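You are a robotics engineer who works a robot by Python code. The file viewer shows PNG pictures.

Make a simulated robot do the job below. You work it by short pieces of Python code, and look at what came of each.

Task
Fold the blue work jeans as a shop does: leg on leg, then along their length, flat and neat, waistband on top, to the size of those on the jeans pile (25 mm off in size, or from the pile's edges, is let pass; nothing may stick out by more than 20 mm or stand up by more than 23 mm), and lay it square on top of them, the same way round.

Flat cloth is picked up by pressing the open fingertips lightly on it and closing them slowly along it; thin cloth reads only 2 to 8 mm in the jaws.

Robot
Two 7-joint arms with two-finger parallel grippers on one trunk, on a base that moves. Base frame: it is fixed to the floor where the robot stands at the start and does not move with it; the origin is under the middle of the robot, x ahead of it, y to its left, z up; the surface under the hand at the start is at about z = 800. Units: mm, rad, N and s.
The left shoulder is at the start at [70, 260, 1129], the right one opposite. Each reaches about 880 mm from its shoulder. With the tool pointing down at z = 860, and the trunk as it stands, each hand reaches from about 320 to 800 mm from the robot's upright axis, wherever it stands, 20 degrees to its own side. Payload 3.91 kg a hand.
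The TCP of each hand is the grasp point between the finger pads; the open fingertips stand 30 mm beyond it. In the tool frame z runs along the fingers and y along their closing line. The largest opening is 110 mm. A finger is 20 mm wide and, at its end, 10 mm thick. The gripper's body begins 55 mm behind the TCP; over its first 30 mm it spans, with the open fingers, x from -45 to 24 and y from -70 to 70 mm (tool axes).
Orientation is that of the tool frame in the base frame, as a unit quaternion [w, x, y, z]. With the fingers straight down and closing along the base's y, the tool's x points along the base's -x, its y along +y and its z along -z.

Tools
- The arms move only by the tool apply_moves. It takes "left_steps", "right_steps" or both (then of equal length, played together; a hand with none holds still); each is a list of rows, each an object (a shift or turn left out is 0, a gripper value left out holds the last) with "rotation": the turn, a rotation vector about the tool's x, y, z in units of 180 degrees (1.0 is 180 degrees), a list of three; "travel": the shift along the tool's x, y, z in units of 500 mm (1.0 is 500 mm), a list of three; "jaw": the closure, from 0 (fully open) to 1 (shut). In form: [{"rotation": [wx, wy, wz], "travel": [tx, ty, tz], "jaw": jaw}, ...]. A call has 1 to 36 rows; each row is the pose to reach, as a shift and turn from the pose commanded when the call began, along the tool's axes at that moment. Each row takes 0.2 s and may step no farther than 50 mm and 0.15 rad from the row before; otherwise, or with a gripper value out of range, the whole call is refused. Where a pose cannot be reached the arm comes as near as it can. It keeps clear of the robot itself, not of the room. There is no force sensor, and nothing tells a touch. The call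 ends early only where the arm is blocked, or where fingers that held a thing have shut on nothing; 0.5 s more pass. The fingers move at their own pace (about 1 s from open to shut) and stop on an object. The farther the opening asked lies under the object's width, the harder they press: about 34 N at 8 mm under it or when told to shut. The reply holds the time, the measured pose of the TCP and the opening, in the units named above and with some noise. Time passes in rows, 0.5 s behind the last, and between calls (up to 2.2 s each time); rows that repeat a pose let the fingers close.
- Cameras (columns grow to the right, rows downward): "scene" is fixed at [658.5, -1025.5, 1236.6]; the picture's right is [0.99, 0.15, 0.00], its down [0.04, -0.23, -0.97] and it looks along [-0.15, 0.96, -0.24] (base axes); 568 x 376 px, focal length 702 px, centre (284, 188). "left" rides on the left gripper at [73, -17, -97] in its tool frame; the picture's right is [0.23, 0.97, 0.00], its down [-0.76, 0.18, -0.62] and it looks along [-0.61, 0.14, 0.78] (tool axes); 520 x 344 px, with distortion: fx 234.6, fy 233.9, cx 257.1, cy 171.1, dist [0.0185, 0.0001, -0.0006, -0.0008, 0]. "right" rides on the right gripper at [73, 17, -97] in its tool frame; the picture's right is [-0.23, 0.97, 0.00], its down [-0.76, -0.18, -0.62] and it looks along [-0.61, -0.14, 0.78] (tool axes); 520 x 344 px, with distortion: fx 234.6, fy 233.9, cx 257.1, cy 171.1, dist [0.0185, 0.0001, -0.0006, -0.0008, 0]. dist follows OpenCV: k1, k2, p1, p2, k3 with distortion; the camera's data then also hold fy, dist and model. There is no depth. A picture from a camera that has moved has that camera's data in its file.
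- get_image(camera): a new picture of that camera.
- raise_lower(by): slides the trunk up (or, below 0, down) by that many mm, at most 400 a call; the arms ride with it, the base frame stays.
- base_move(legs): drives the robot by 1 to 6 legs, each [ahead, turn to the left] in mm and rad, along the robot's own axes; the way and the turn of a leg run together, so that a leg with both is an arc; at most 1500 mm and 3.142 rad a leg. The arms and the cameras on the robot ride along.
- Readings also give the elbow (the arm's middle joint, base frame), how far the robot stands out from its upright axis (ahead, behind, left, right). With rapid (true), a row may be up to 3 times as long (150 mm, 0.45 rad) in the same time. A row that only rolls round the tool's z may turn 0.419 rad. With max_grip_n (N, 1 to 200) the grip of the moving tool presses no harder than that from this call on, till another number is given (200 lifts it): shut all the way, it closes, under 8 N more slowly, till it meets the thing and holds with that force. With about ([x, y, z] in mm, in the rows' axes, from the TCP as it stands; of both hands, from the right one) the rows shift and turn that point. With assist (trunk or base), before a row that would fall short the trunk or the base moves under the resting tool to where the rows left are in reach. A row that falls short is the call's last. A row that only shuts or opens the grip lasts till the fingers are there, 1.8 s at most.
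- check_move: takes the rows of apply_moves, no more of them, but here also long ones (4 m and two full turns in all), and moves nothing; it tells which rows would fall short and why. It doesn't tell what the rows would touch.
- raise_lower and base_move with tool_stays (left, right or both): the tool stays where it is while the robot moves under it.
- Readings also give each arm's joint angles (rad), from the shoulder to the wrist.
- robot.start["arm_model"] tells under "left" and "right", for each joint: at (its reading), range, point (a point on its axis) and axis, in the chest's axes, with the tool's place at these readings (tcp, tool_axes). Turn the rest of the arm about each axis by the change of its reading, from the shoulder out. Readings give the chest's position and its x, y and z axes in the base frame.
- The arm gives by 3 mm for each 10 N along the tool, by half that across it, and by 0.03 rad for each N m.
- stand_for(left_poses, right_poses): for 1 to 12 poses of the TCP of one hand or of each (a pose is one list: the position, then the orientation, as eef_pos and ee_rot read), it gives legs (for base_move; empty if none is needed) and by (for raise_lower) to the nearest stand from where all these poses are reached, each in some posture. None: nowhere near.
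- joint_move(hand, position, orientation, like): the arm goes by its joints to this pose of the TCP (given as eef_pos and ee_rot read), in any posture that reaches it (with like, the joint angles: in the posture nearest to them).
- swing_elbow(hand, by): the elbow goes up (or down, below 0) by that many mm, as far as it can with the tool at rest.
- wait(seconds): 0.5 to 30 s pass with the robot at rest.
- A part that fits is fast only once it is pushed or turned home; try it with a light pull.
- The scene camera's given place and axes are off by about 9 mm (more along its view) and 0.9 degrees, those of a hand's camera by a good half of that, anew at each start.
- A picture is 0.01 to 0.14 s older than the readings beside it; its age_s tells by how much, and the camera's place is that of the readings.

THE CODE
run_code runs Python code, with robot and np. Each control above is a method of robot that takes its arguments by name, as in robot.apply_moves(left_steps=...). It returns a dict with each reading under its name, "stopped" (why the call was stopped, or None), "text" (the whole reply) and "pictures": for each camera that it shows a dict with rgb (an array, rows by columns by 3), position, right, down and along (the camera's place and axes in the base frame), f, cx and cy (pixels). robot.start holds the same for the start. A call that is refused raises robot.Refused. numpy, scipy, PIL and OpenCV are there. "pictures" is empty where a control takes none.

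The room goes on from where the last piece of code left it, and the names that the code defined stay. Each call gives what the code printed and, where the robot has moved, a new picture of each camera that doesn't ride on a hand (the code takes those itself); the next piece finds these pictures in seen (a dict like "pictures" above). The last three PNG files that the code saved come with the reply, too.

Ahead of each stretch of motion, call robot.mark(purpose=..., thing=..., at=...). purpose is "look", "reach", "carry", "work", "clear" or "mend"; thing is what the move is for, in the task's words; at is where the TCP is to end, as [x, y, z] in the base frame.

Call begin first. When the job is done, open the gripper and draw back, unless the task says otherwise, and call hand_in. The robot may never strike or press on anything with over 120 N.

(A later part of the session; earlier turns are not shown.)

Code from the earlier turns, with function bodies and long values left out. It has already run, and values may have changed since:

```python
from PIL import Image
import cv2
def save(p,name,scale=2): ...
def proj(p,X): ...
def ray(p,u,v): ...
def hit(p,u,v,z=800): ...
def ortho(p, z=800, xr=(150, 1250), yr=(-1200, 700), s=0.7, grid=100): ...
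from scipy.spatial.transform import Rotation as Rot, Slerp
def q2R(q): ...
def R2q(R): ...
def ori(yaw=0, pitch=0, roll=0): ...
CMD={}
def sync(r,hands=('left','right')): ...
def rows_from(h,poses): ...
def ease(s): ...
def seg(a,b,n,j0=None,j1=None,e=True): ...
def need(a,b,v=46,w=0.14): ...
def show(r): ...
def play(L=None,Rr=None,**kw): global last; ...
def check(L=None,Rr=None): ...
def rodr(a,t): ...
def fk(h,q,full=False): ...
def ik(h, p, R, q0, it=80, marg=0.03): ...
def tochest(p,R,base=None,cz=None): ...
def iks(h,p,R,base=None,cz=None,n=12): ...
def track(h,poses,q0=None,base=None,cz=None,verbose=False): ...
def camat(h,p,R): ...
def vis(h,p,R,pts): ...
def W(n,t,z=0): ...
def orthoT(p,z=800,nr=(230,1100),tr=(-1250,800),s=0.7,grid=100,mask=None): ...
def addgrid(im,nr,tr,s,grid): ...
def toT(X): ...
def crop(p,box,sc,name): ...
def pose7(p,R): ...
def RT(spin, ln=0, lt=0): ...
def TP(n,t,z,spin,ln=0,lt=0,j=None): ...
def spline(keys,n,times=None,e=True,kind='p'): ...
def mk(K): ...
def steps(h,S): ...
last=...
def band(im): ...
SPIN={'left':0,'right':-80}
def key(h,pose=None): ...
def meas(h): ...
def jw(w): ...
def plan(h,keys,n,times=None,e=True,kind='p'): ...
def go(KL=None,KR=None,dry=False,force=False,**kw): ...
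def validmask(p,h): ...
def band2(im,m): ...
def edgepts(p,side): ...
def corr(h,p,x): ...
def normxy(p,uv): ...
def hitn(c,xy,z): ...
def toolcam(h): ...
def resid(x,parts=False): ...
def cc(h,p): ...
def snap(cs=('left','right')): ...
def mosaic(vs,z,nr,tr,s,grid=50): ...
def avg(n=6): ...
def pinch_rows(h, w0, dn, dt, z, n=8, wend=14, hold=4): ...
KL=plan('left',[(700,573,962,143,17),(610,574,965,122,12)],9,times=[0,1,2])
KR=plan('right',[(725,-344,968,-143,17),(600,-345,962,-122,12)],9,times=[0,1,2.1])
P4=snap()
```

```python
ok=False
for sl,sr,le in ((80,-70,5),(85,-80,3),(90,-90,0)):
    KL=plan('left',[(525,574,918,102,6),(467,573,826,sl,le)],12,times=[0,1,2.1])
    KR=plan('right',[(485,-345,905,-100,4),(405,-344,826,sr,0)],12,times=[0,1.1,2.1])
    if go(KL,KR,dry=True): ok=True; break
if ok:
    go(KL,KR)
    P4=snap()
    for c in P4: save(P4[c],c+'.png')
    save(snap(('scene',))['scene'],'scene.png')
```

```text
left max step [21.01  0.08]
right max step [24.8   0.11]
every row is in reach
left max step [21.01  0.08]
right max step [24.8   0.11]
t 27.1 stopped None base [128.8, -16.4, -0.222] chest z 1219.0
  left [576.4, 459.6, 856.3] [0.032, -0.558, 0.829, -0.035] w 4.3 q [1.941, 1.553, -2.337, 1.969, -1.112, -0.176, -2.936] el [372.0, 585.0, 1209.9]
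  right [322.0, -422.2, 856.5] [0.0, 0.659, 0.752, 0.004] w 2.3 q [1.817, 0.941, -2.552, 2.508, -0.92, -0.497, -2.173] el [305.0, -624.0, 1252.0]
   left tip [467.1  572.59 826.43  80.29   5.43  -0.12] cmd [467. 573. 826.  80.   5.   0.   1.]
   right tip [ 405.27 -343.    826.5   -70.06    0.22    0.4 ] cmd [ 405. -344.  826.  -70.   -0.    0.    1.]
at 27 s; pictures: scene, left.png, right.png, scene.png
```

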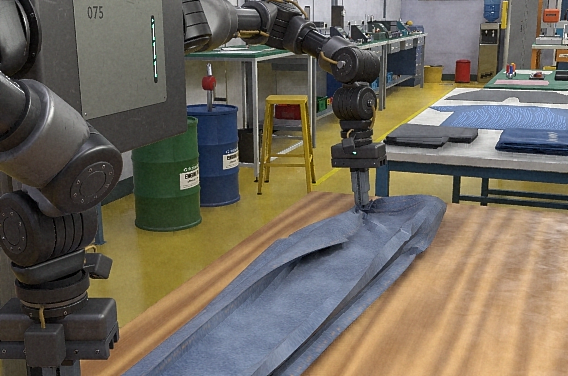

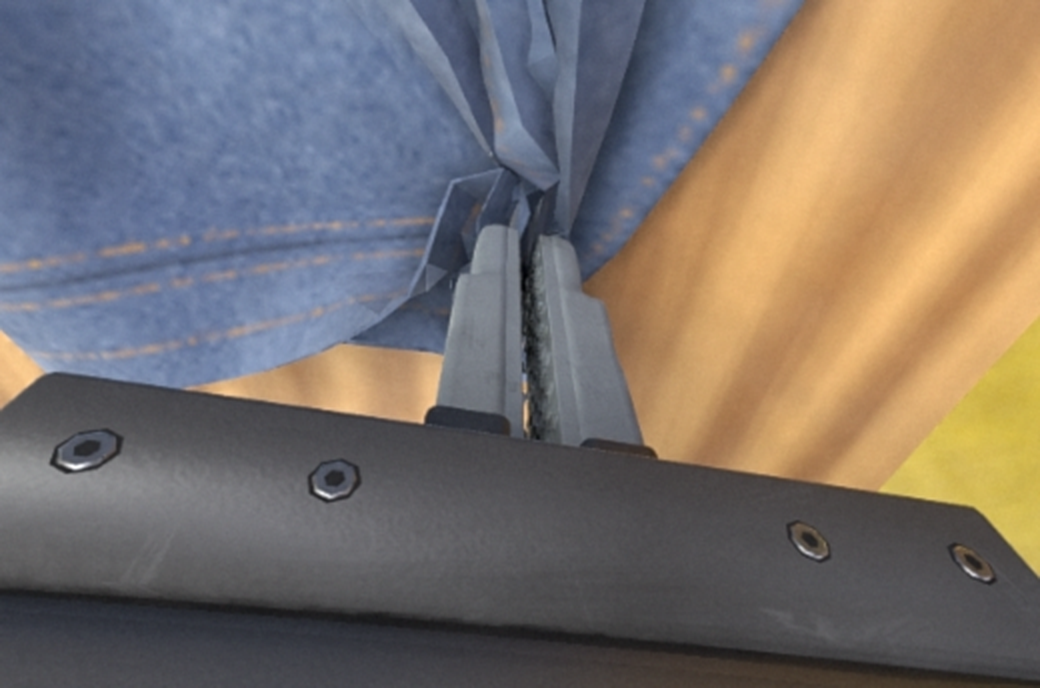

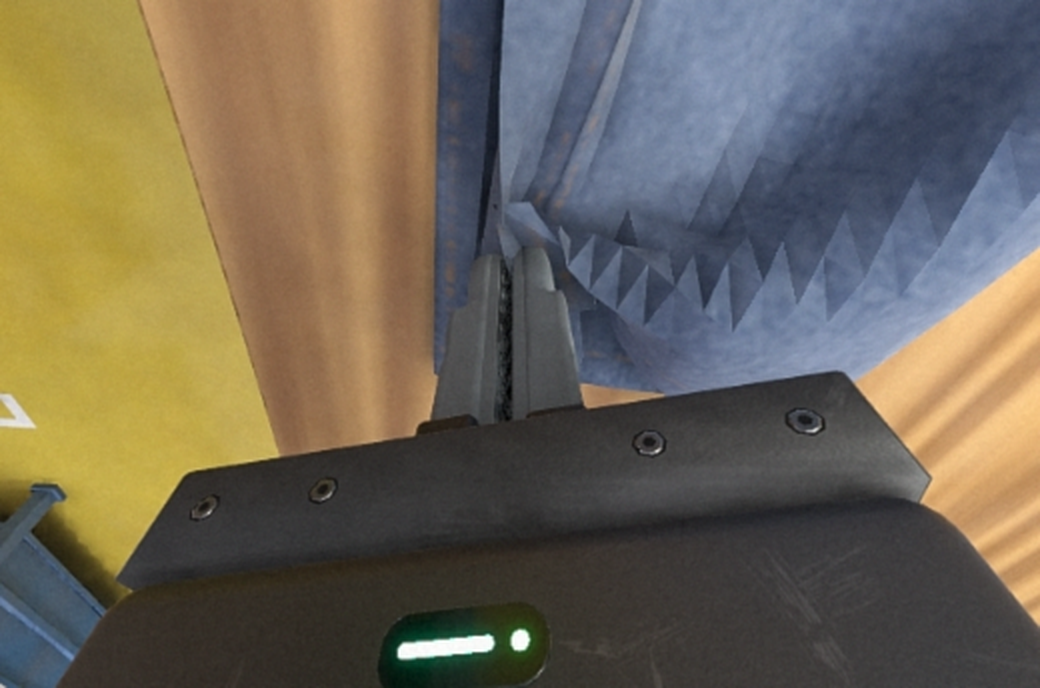

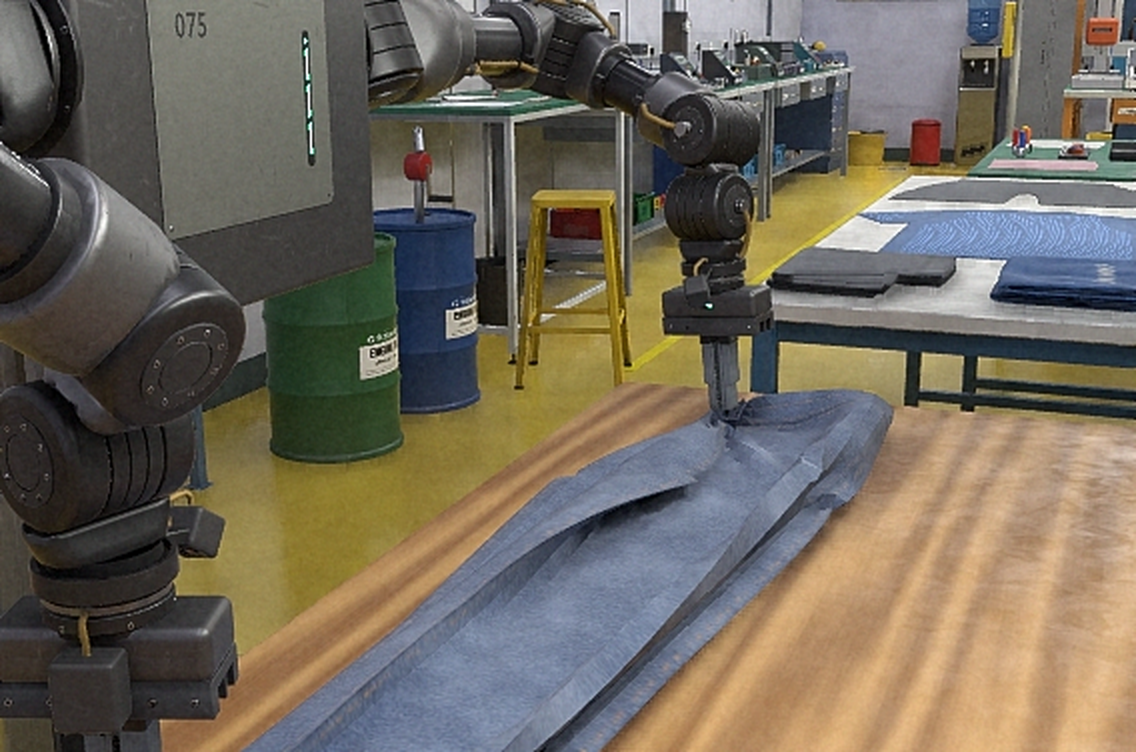

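```python
S=snap(('scene',))['scene']
NEAR=np.array([(652,633),(445,635),(445,594),(405,510),(378,420),(372,365),(360,345),(368,200),(384,0),(383,-406),(567,-406),(598,0),(640,320),(652,355)])
def outline(im,poly,nr,tr,s,col=(255,0,0)):
    pts=np.array([[(tr[1]-t)*s,(nr[1]-n)*s] for n,t in poly]).round().astype(np.int32); cv2.polylines(im,[pts],True,col,1); return im
def vo(p,z,nr,tr,s,name,poly=None,grid=50):
    im=orthoT(p,z,nr,tr,s,grid)
    if poly is not None: outline(im,poly,nr,tr,s)
    if name: Image.fromarray(im).save(name)
    return im
crop(S,(110,180,470,376),4,'a.png')
vo(S,806,(280,780),(-450,780),1.1,'b.png',NEAR)
a=vo(P4['left'],810,(300,750),(350,750),1.6,None,NEAR); b=vo(P4['right'],810,(300,750),(-500,-100),1.6,None,NEAR)
Image.fromarray(np.hstack([a,b])).save('c.png')
```

```text
at 27 s; pictures: a.png, b.png, c.png
```

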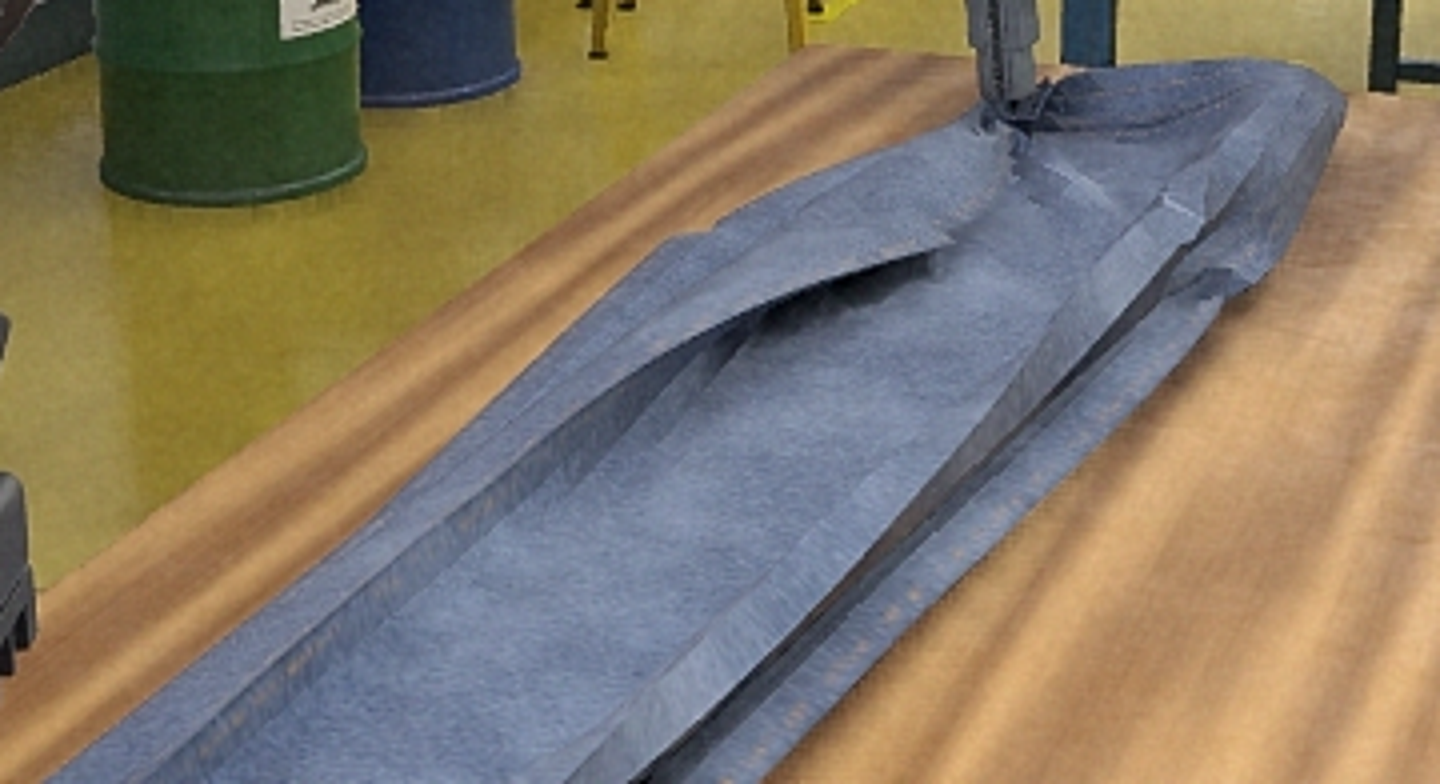

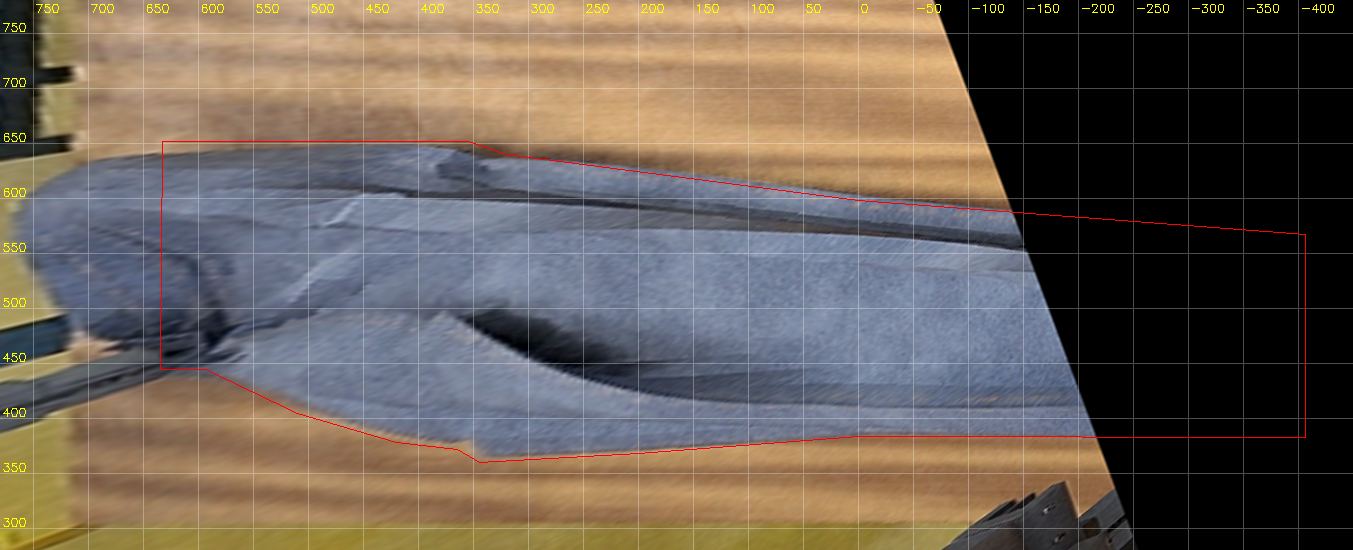

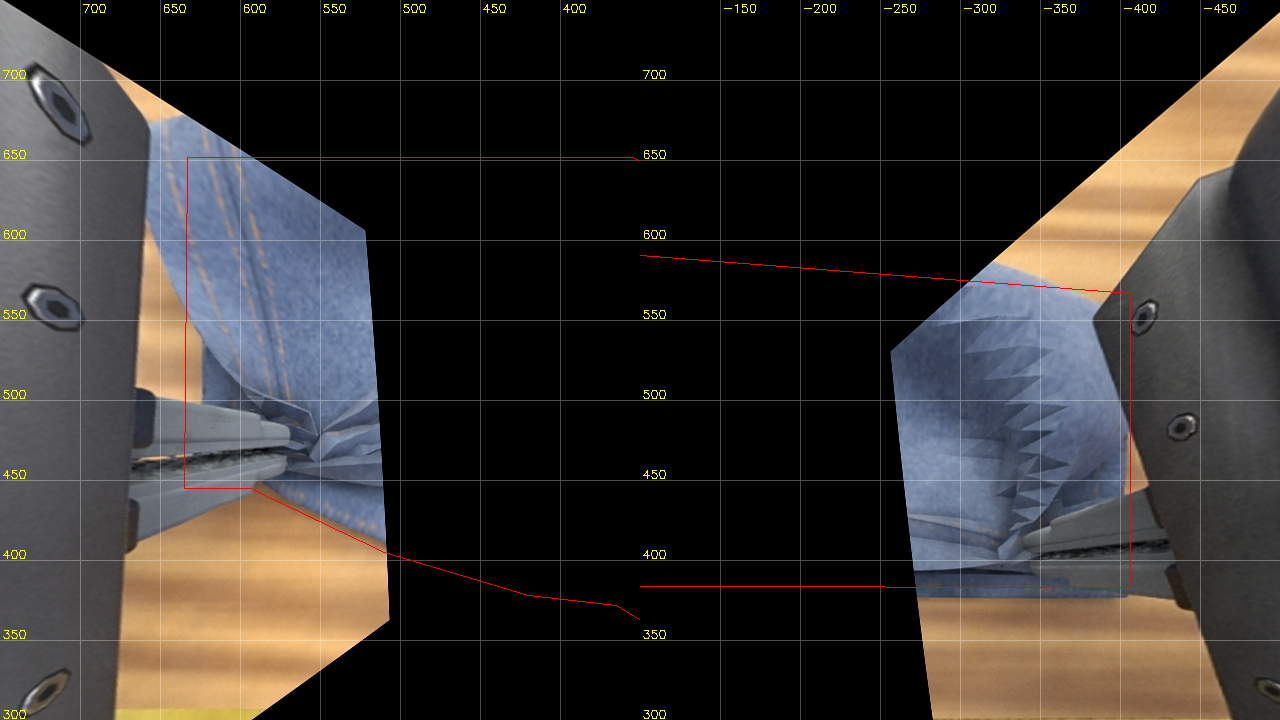

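```python
robot.mark(purpose='clear',thing='blue work jeans, leg on leg',at=TP(500,330,1030,100)[0].tolist())
kl=key('left'); kr=key('right')
KL=[np.array([463,574,824,80,5,0,jw(20)]),np.array([457,575,826,80,5,0,jw(36)]),np.array([455,575,830,80,5,0,jw(44)]),np.array([455,575,840,80,5,0,jw(44)])]
KR=[np.array([401,-345,824,-70,0,0,jw(20)]),np.array([396,-347,826,-70,0,0,jw(36)]),np.array([394,-348,830,-70,0,0,jw(44)]),np.array([394,-348,840,-70,0,0,jw(44)])]
KL+=spline([KL[-1],(465,555,920,88,2,0,jw(50)),(510,330,1020,110,0,0,jw(60))],12,times=[0,1,3.2])
KR+=spline([KR[-1],(420,-335,920,-78,0,0,jw(50)),(510,-100,1020,-90,0,0,jw(60))],12,times=[0,1,3.2])
if go(KL,KR):
    P5=snap(('left','right','scene'))
    crop(P5['scene'],(110,180,470,376),4,'a.png')
    save(P5['left'],'left.png'); save(P5['right'],'right.png')
```

```text
left max step [40.41  0.06]
right max step [44.45  0.04]
right hand would fall short: row 2, 3, 4, 5, 6, 7, 8, 9, 10, 11, 12, 13, 14, 15, 16 (row 2: joint 3, 4 at its end (1 is at the shoulder); short by 6.0 mm and 0.0 rad; another posture of the arm reaches the last pose; with assist the robot looks for a place from which the rows are in reach)
at 27 s; pictures: scene
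```

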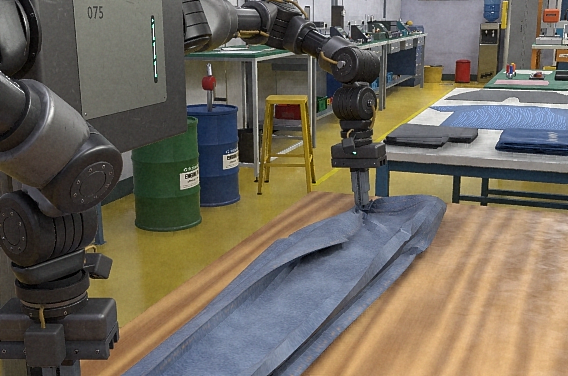

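```python
KR=[np.array([401,-345,824,-70,-2,0,jw(20)]),np.array([397,-347,826,-70,-5,0,jw(36)]),np.array([395,-348,830,-70,-7,0,jw(44)]),np.array([395,-348,840,-70,-9,0,jw(44)])]
KR+=spline([KR[-1],(430,-335,920,-78,-10,0,jw(50)),(520,-100,1020,-90,0,0,jw(60))],12,times=[0,1,3.2])
if go(KL,KR):
    P5=snap(('left','right','scene'))
    crop(P5['scene'],(110,180,470,376),4,'a.png')
    save(P5['left'],'left.png'); save(P5['right'],'right.png')
```

```text
left max step [40.41  0.06]
right max step [44.05  0.05]
t 34.6 stopped None base [128.8, -16.4, -0.222] chest z 1218.7
  left [569.0, 213.5, 1049.4] [0.001, 0.753, -0.658, 0.001] w 59.0 q [-0.663, 2.416, 0.641, 2.407, -0.951, 0.262, -1.332] el [503.0, 411.0, 1436.0]
  right [486.3, -208.5, 1049.9] [0.001, 0.78, 0.626, 0.0] w 60.5 q [2.114, 0.276, -1.894, 2.257, -1.117, 0.3, -1.182] el [439.0, -428.0, 1403.0]
   left tip [ 509.9   330.62 1019.4   110.1     0.05   -0.16] cmd [ 510.    330.   1020.    110.     -0.     -0.      0.45]
   right tip [ 519.77  -99.25 1019.9   -90.1     0.09   -0.07] cmd [ 520.   -100.   1020.    -90.      0.     -0.      0.45]
at 35 s; pictures: scene, a.png, left.png, right.png
```

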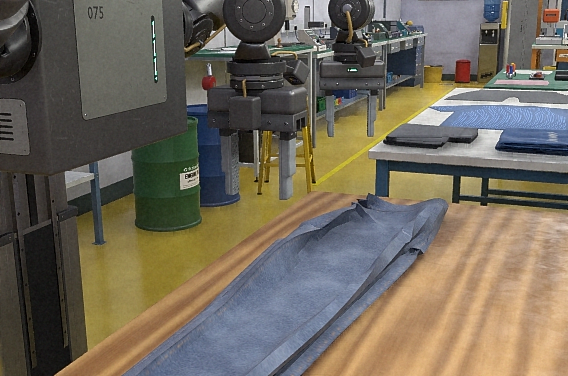

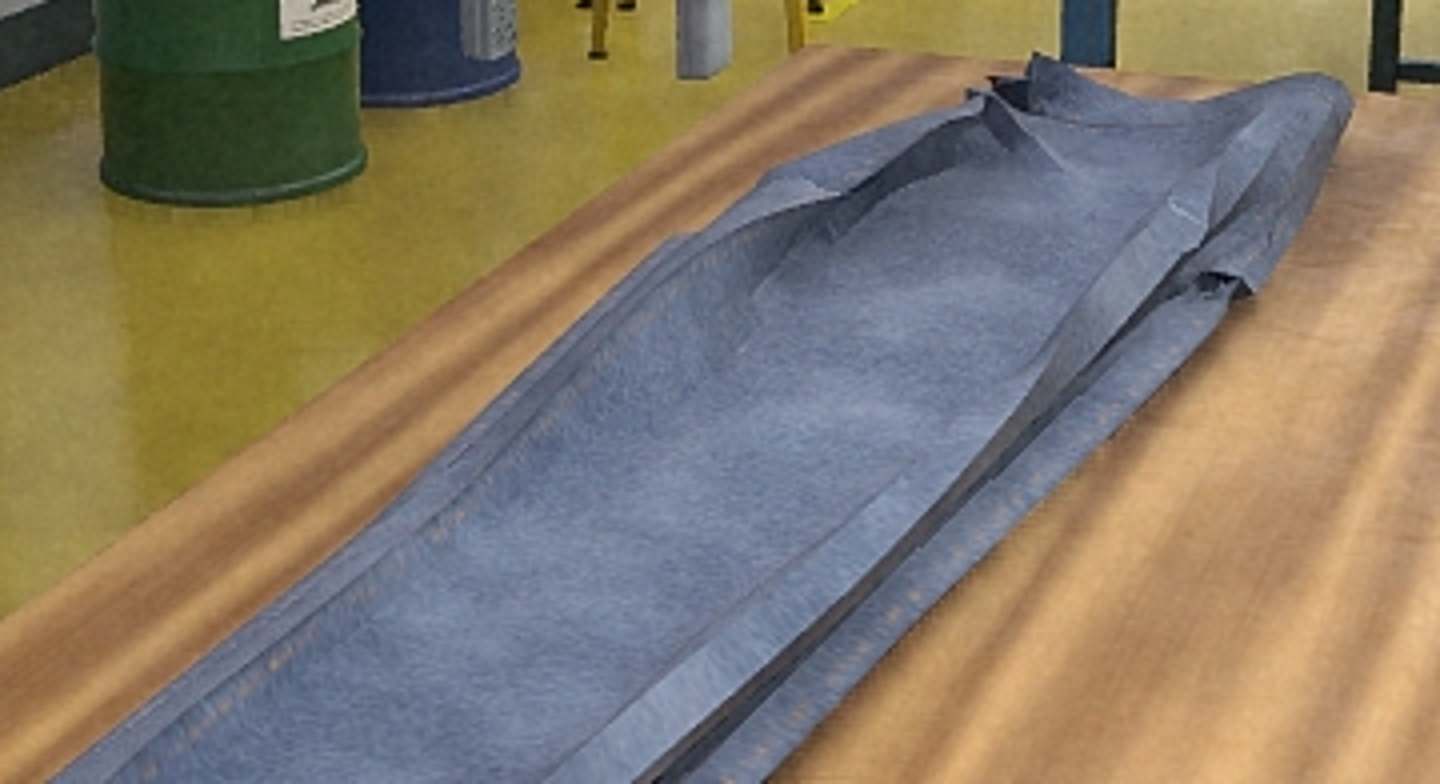

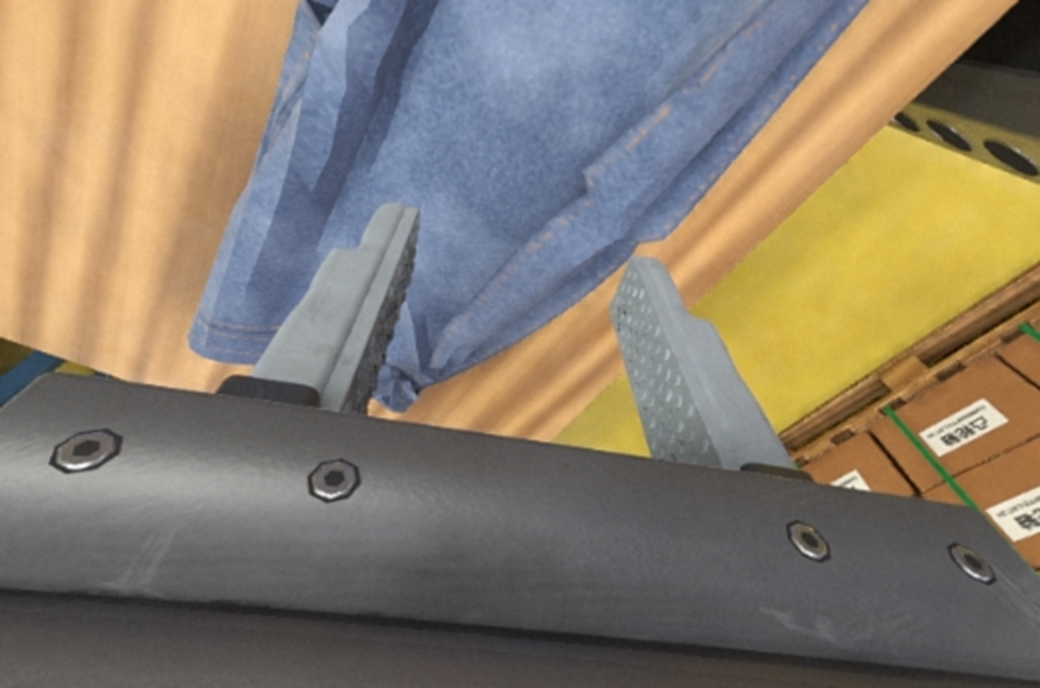

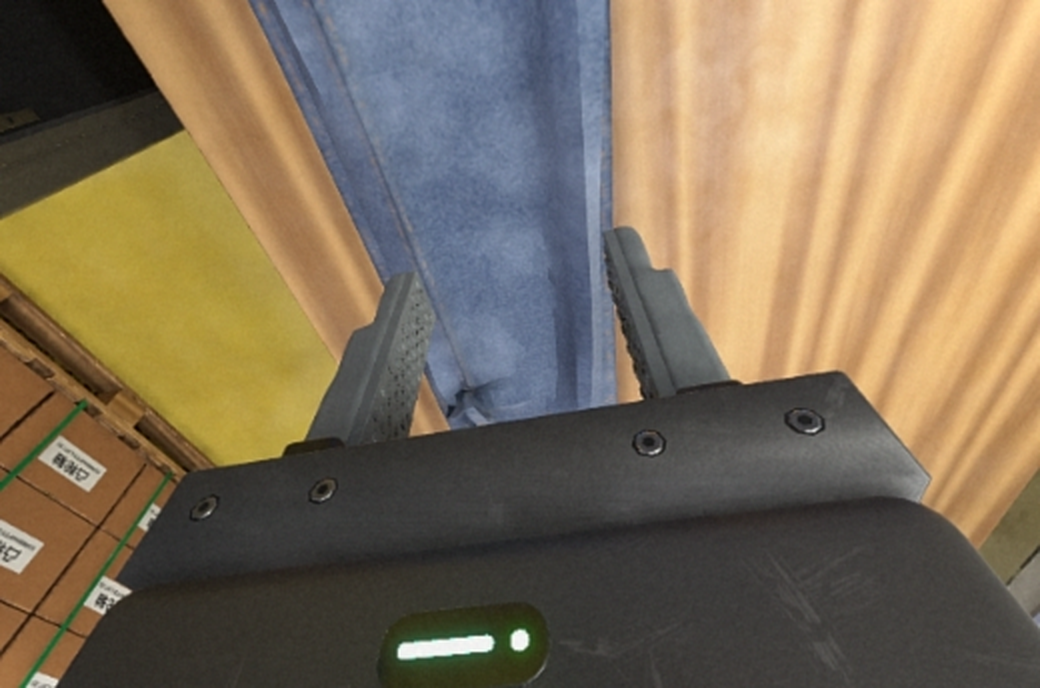

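```python
vo(P5['left'],812,(300,720),(180,720),2.4,'a.png',NEAR)
vo(P5['right'],812,(300,720),(-480,60),2.4,'b.png',NEAR)
vo(P5['scene'],812,(280,780),(-450,780),1.1,'c.png',NEAR)
print(toT(P5['left']['position']),toT(P5['right']['position']))
```

```text
[ 550.2   276.81 1140.33] [ 536.61  -21.91 1154.55]
at 35 s; pictures: a.png, b.png, c.png
```

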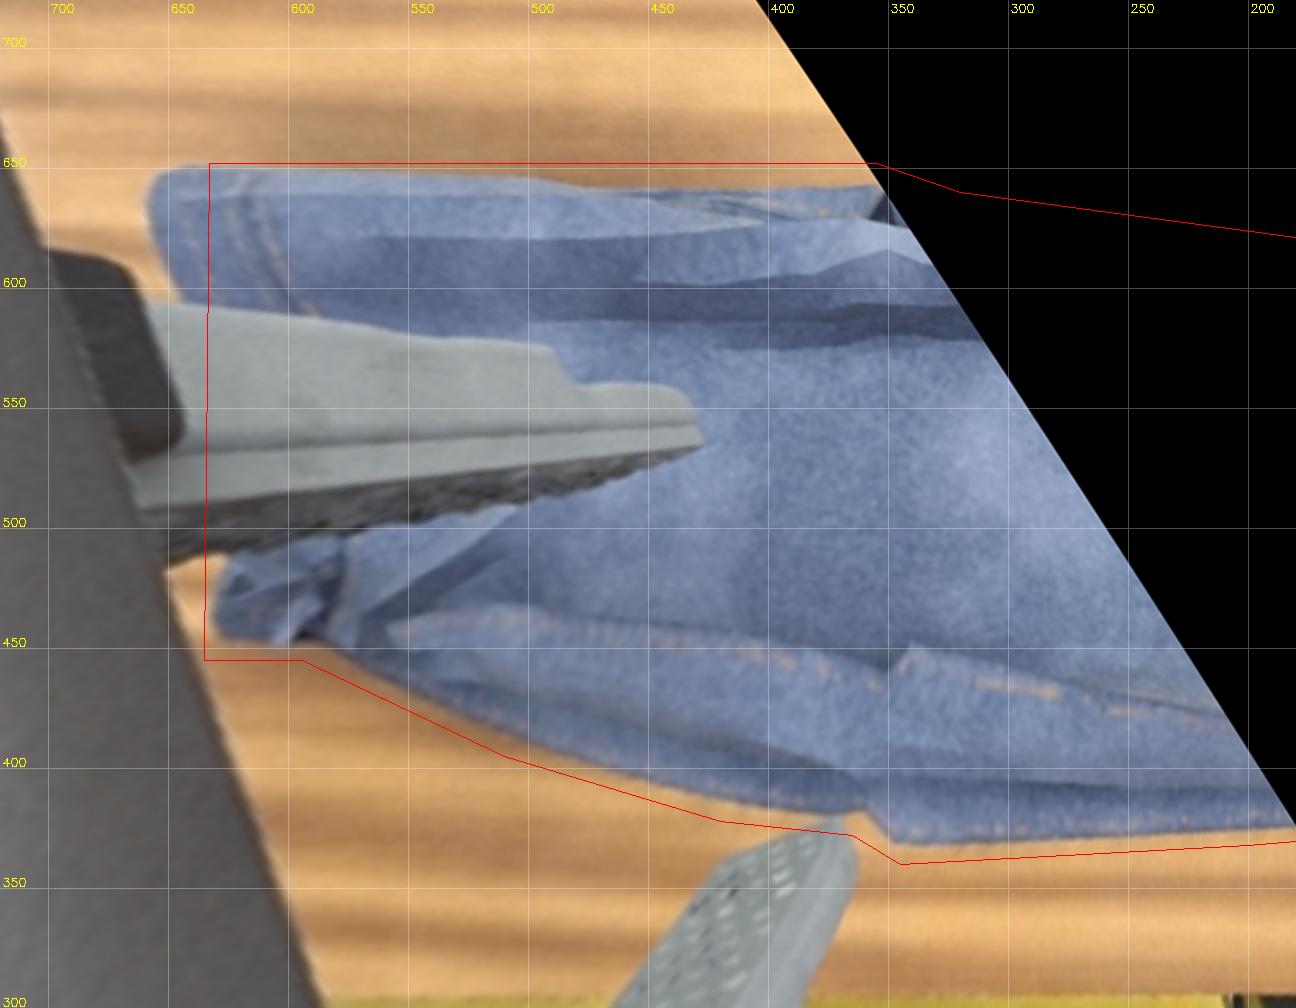

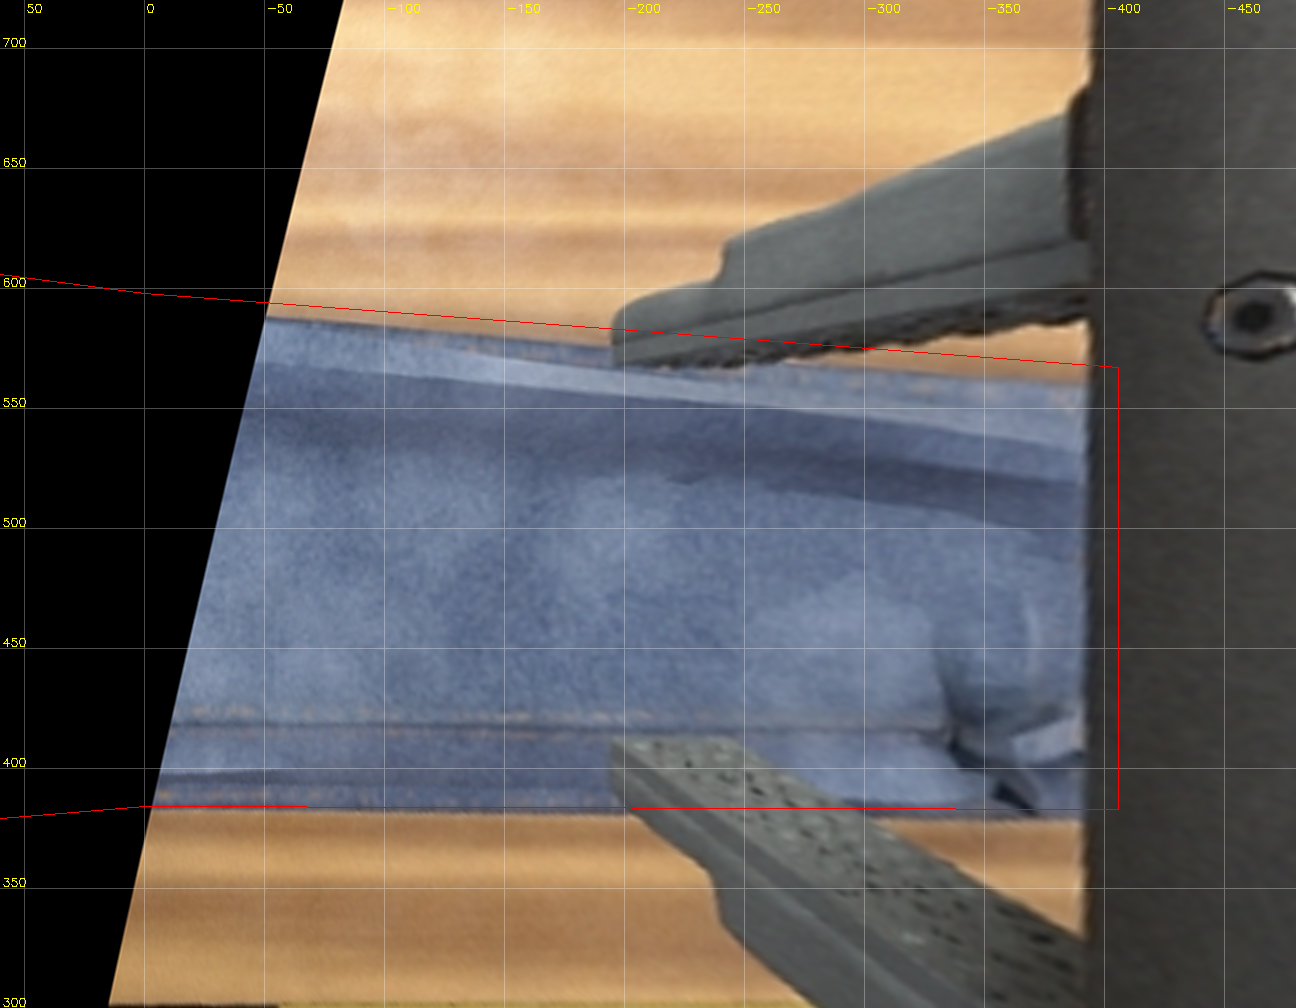

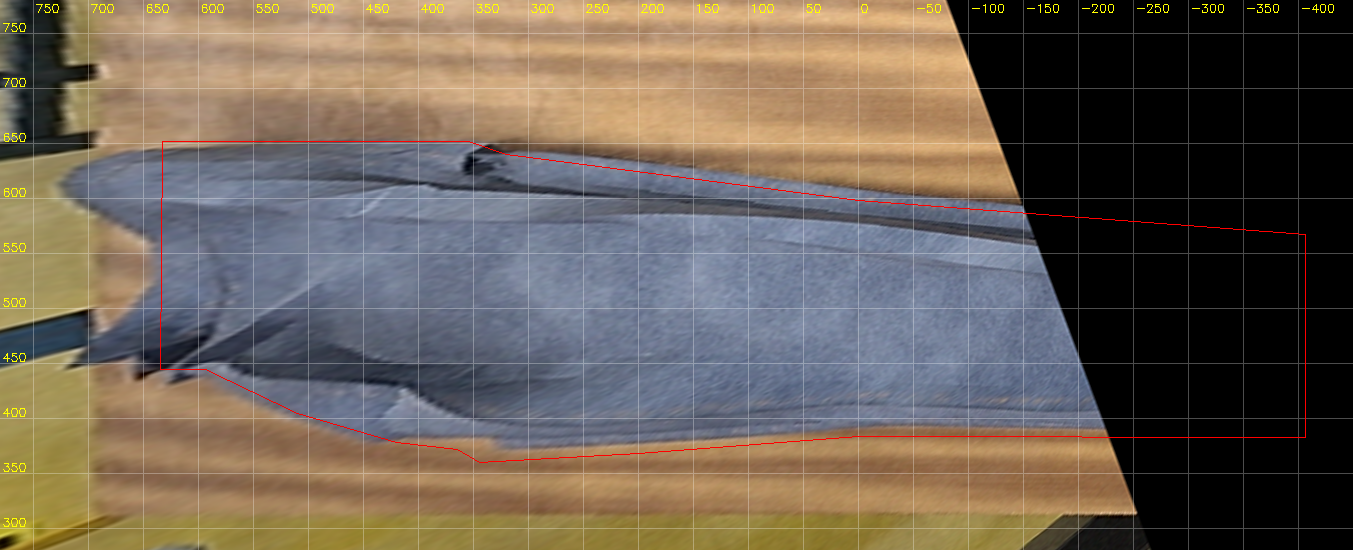

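```python
KL=plan('left',[(505,365,900,160,-10,0,jw(110)),(490,370,811,180,-15,0,0)],13,times=[0,1.3,2.2])
KR=plan('right',[(470,30,900,-155,-14,0,jw(110)),(432,60,811.5,-180,-20,0,0)],13,times=[0,1.3,2.2])
KL2=KL+spline([KL[-1],(385,370,814,180,-24,0,0)],5); KR2=KR+spline([KR[-1],(395,60,811.5,-180,-22,0,0)],5)
print(go(KL2,KR2,dry=True))
```

```text
left max step [25.91  0.14]
right max step [29.09  0.18]
left hand would fall short: row 12, 13, 14, 15, 16, 17, 18 (row 12: joint 1, 2 at its end (1 is at the shoulder); short by 6.0 mm and 0.017 rad; another posture of the arm reaches the last pose; with assist the robot looks for a place from which the rows are in reach)
False
at 35 s; pictures: scene
```

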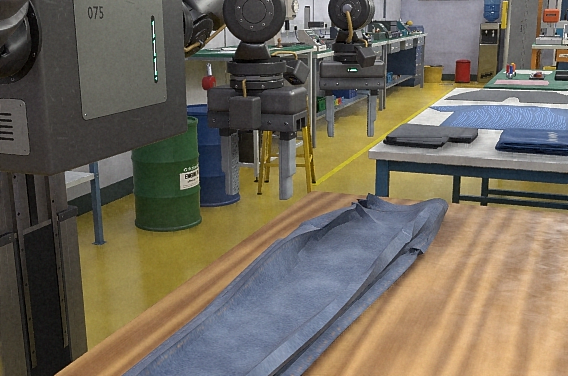

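```python
def chk(KL=None,KR=None):
    a={}
    for h,K in (('left',KL),('right',KR)):
        if K is not None: a[h+'_steps']=rows_from(h,mk(K))
    t=robot.check_move(**a)['text']; return t[:230]
for l0,l1,lt in ((0,0,0),(-5,-10,0),(5,-5,0),(10,0,0),(0,-15,0),(10,-10,0)):
    KL=plan('left',[(505,365,900,160,l0,lt,jw(110)),(490,370,811,180,l0,lt,0)],15,times=[0,1.3,2.2])
    KL2=KL+spline([KL[-1],(385,370,814,180,l1,lt,0)],5)
    print(l0,l1,lt,chk(KL2))
```

```text
0 0 0 left hand would fall short: row 18, 19, 20 (row 18: joint 1, 2 at its end (1 is at the shoulder); short by 27.0 mm and 0.0 rad; the last pose is in reach with the trunk moved by 50.0 mm; with assist the robot looks for a place fro
-5 -10 0 left hand would fall short: row 18, 19, 20 (row 18: joint 1, 2 at its end (1 is at the shoulder); short by 18.0 mm and 0.017 rad; another posture of the arm reaches the last pose; with assist the robot looks for a place from which
5 -5 0 left hand would fall short: row 18, 19, 20 (row 18: joint 1, 2 at its end (1 is at the shoulder); short by 26.0 mm and 0.052 rad; another posture of the arm reaches the last pose; with assist the robot looks for a place from which
10 0 0 left hand would fall short: row 15, 16, 17, 18, 19, 20 (row 15: joint 1, 2 at its end (1 is at the shoulder); short by 4.0 mm and 0.0 rad; the last pose is in reach with the trunk moved by 50.0 mm; with assist the robot looks for 
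0 -15 0 left hand would fall short: row 18, 19, 20 (row 18: joint 1, 2 at its end (1 is at the shoulder); short by 25.0 mm and 0.07 rad; another posture of the arm reaches the last pose; with assist the robot looks for a place from which 
10 -10 0 left hand would fall short: row 15, 16, 17, 18, 19, 20 (row 15: joint 1, 2 at its end (1 is at the shoulder); short by 4.0 mm and 0.0 rad; another posture of the arm reaches the last pose; with assist the robot looks for a place f
at 35 s; pictures: scene
```

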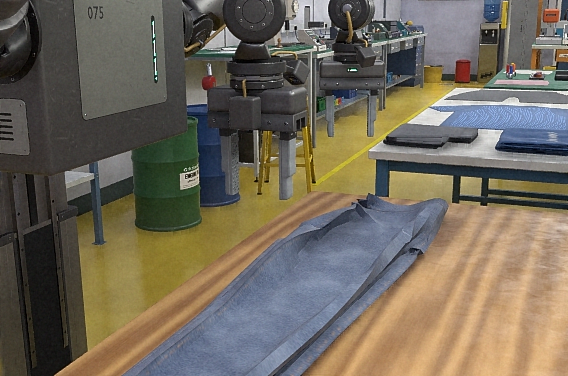

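```python
gp=TP(500,370,925,180,-12)
for q0 in ([2.0,0.6,-2.0,2.0,-1.0,0.3,-0.6],[1.6,0.8,-1.5,2.0,-1.3,0.0,-0.3],[2.1,0.8,-2.4,2.0,-0.9,0.3,-0.9]):
    q,e=track('left',[gp],q0); 
    q2,e2=track('left',mk(spline([(500,370,925,180,-12,0),(490,370,811,180,-15,0),(385,370,814,180,-24,0)],10)),q)
    qa=np.array(last['left_joint angles']); b=last['robot x, y, heading']
    path=[toT(Rot.from_euler('z',b[2]).apply(fk('left',qa+(q-qa)*s)[0])+[b[0],b[1],1218.7]) for s in np.linspace(0,1,7)]
    print(q,e,q2,e2); print(np.array(path).T)
```

```text
[ 2.    0.91 -2.22  2.2  -1.25  0.23 -0.36] 0.05186487815586707 [ 1.66  0.91 -2.33  2.25 -1.11  0.03 -0.33] 0.16395275484019334
[[ 509.61  485.45  448.43  444.11  459.56  477.21  506.22]
 [ 328.23  447.24  479.94  434.67  362.7   328.1   370.  ]
 [1049.89 1065.98 1022.56  963.31  930.01  924.93  954.37]]
[ 1.81  0.97 -1.93  2.19 -1.44  0.21 -0.37] 0.0009519748291443835 [ 1.5   0.98 -2.06  2.25 -1.29  0.02 -0.34] 0.1785789221148973
[[ 509.61  488.5   449.75  439.43  454.09  475.95  506.24]
 [ 328.23  447.02  490.14  460.76  398.13  355.33  370.  ]
 [1049.89 1068.86 1032.16  974.04  936.06  928.67  954.34]]
[ 2.13  0.82 -2.46  2.2  -1.07  0.24 -0.35] 0.04560853559204849 [ 1.77  0.83 -2.54  2.25 -0.95  0.04 -0.33] 0.1550772787359963
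[[ 509.61  483.05  448.95  449.68  463.02  475.84  506.23]
 [ 328.23  445.62  466.43  405.06  325.31  301.12  370.  ]
 [1049.89 1061.98 1012.48  954.23  925.85  921.03  954.36]]
at 35 s; pictures: none, as the robot has not moved
```

```python
robot.mark(purpose='mend',thing='blue work jeans: smooth the top leg flat',at=TP(490,370,811,180,-15)[0].tolist())
last=robot.joint_move(hand='left',position=gp[0].tolist(),orientation=R2q(gp[1]),like=[2.0,0.91,-2.22,2.2,-1.25,0.23,-0.36]); show(last)
CMD['left']=(gp[0],gp[1]); SPIN['left']=180; print(meas('left'))
P6=snap(('left',)); save(P6['left'],'left.png')
KL=plan('left',[(495,370,860,180,-14,0,0),(490,370,811,180,-15,0,0)],14,times=[0,1,2])
KR=plan('right',[(470,30,900,-150,-14,0,0),(432,60,811.5,-180,-20,0,0)],14,times=[0,1.4,2.2])
KL2=KL+spline([KL[-1],(385,370,814,180,-24,0,0)],5); KR2=KR+spline([KR[-1],(395,60,811.5,-180,-22,0,0)],5)
print(go(KL2,KR2,dry=True))
```

```text
t 40.2 stopped None base [128.8, -16.4, -0.222] chest z 1219.4
  left [574.0, 252.5, 954.4] [-0.01, 0.989, -0.108, -0.104] w 59.0 q [1.955, 0.92, -2.157, 2.199, -1.286, 0.227, -0.36] el [549.0, 450.0, 1297.0]
  right [486.1, -209.0, 1050.0] [0.002, 0.78, 0.626, 0.0] w 60.5 q [2.112, 0.276, -1.894, 2.257, -1.115, 0.298, -1.182] el [439.0, -428.0, 1403.0]
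[500.16 369.79 925.05 179.94 -11.99  -0.14]
left max step [25.91  0.04]
right max step [25.69  0.15]
every row is in reach
True
at 40 s; pictures: scene, left.png
```

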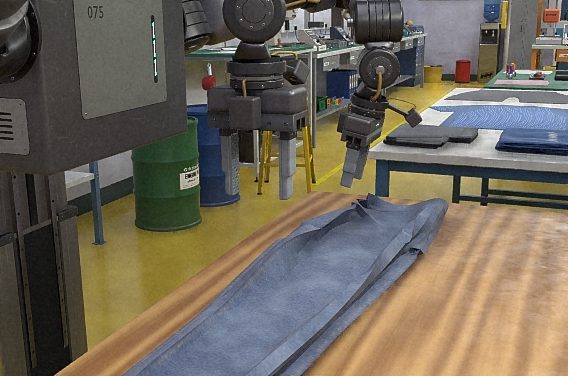

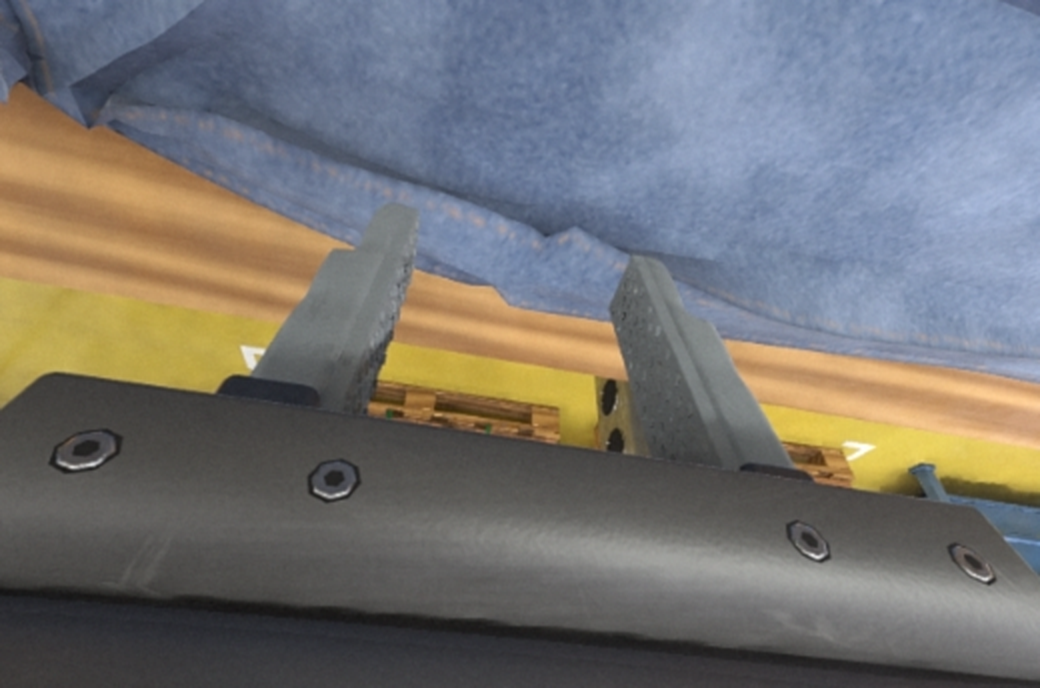

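```python
KL=plan('left',[(495,370,860,180,-14,0,0),(492,370,811,180,-15,0,0)],16,times=[0,1,2])
KR=plan('right',[(470,30,900,-150,-14,0,0),(436,60,811.5,-180,-20,0,0)],16,times=[0,1.4,2.2])
go(KL,KR)
P6=snap(('left','right','scene')); save(P6['left'],'left.png'); save(P6['right'],'right.png'); crop(P6['scene'],(110,180,470,376),4,'a.png')
```

```text
left max step [9.66 0.01]
right max step [22.48  0.13]
t 43.9 stopped None base [128.8, -16.4, -0.222] chest z 1219.3
  left [567.6, 253.6, 840.0] [-0.016, 0.986, -0.108, -0.13] w 107.8 q [1.639, 0.862, -2.18, 2.025, -1.162, 0.04, -0.461] el [574.0, 429.0, 1220.0]
  right [448.6, -36.8, 840.1] [-0.016, 0.979, -0.108, -0.173] w 110.0 q [1.515, -0.175, -1.981, 1.712, -1.082, 0.225, 0.309] el [518.0, -273.0, 1186.0]
   left tip [492.12 369.69 811.03 179.9  -15.04   0.23] cmd [492. 370. 811. 180. -15.   0.   0.]
   right tip [ 435.77   60.24  811.91 -180.19  -20.01   -0.29] cmd [ 436.    60.   811.5 -180.   -20.    -0.     0. ]
at 44 s; pictures: scene, left.png, right.png, a.png
```

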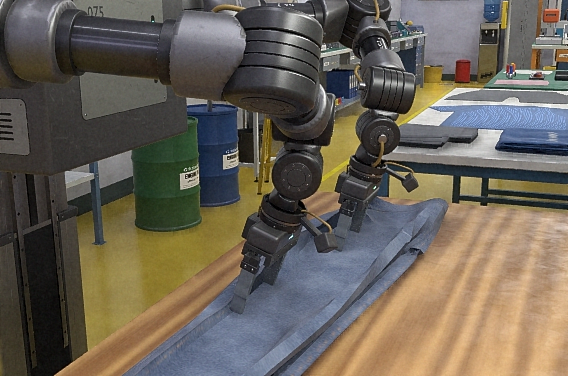

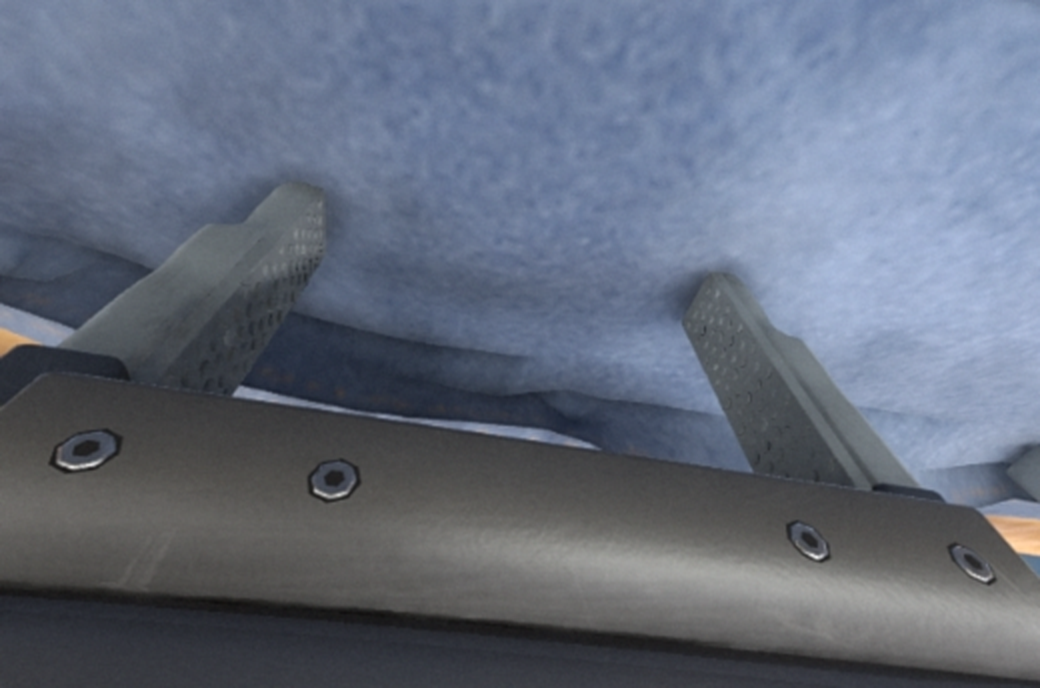

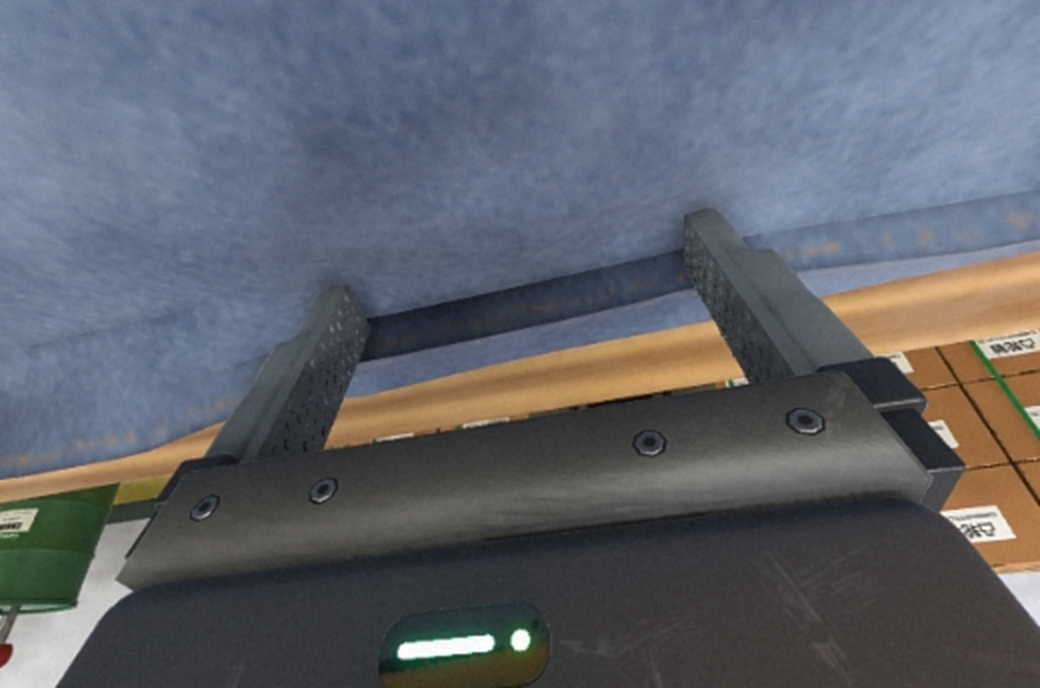

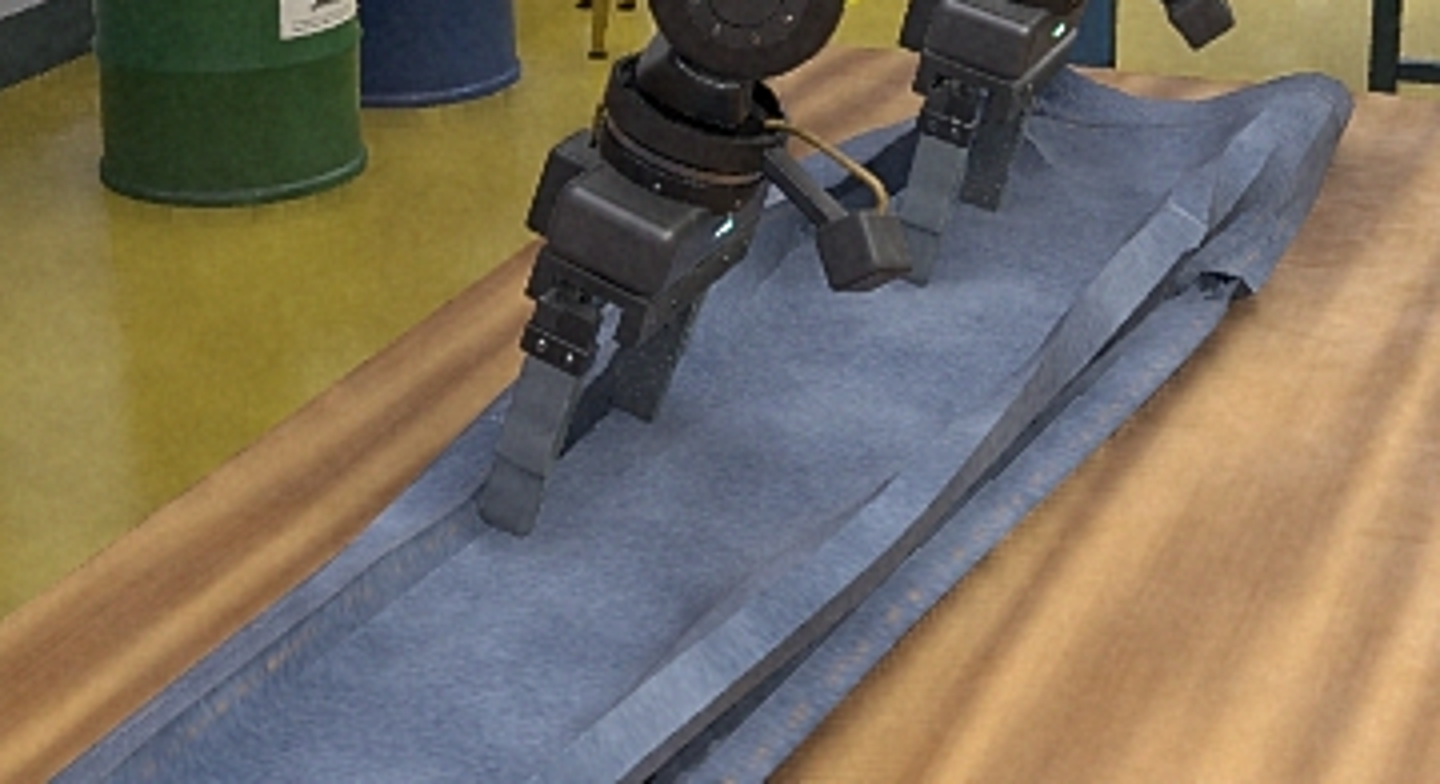

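```python
KL=plan('left',[(490,370,808.3),(462,370,808.5,180,-17)],6,times=[0,1,3.5])
KR=plan('right',[(434,60,809),(406,60,809,-180,-20)],6,times=[0,1,3.5])
go(KL,KR)
P6=snap(('left','right','scene')); save(P6['left'],'left.png'); save(P6['right'],'right.png'); crop(P6['scene'],(110,180,470,376),4,'a.png')
```

```text
left max step [8.71 0.01]
right max step [9.06 0.  ]
t 45.8 stopped None base [128.8, -16.4, -0.222] chest z 1219.0
  left [539.2, 260.8, 837.7] [-0.014, 0.983, -0.107, -0.146] w 107.8 q [1.621, 0.895, -2.183, 2.096, -1.169, 0.023, -0.429] el [567.0, 440.0, 1214.0]
  right [420.9, -30.7, 837.9] [-0.017, 0.979, -0.108, -0.171] w 110.0 q [1.491, -0.183, -1.967, 1.794, -1.086, 0.161, 0.391] el [517.0, -269.0, 1178.0]
   left tip [461.91 370.39 808.99 179.98 -16.87  -0.21] cmd [462.  370.  808.5 180.  -17.   -0.    0. ]
   right tip [ 407.52   60.32  809.67 -180.19  -19.79   -0.15] cmd [ 406.   60.  809. -180.  -20.    0.    0.]
at 46 s; pictures: scene, left.png, right.png, a.png
```

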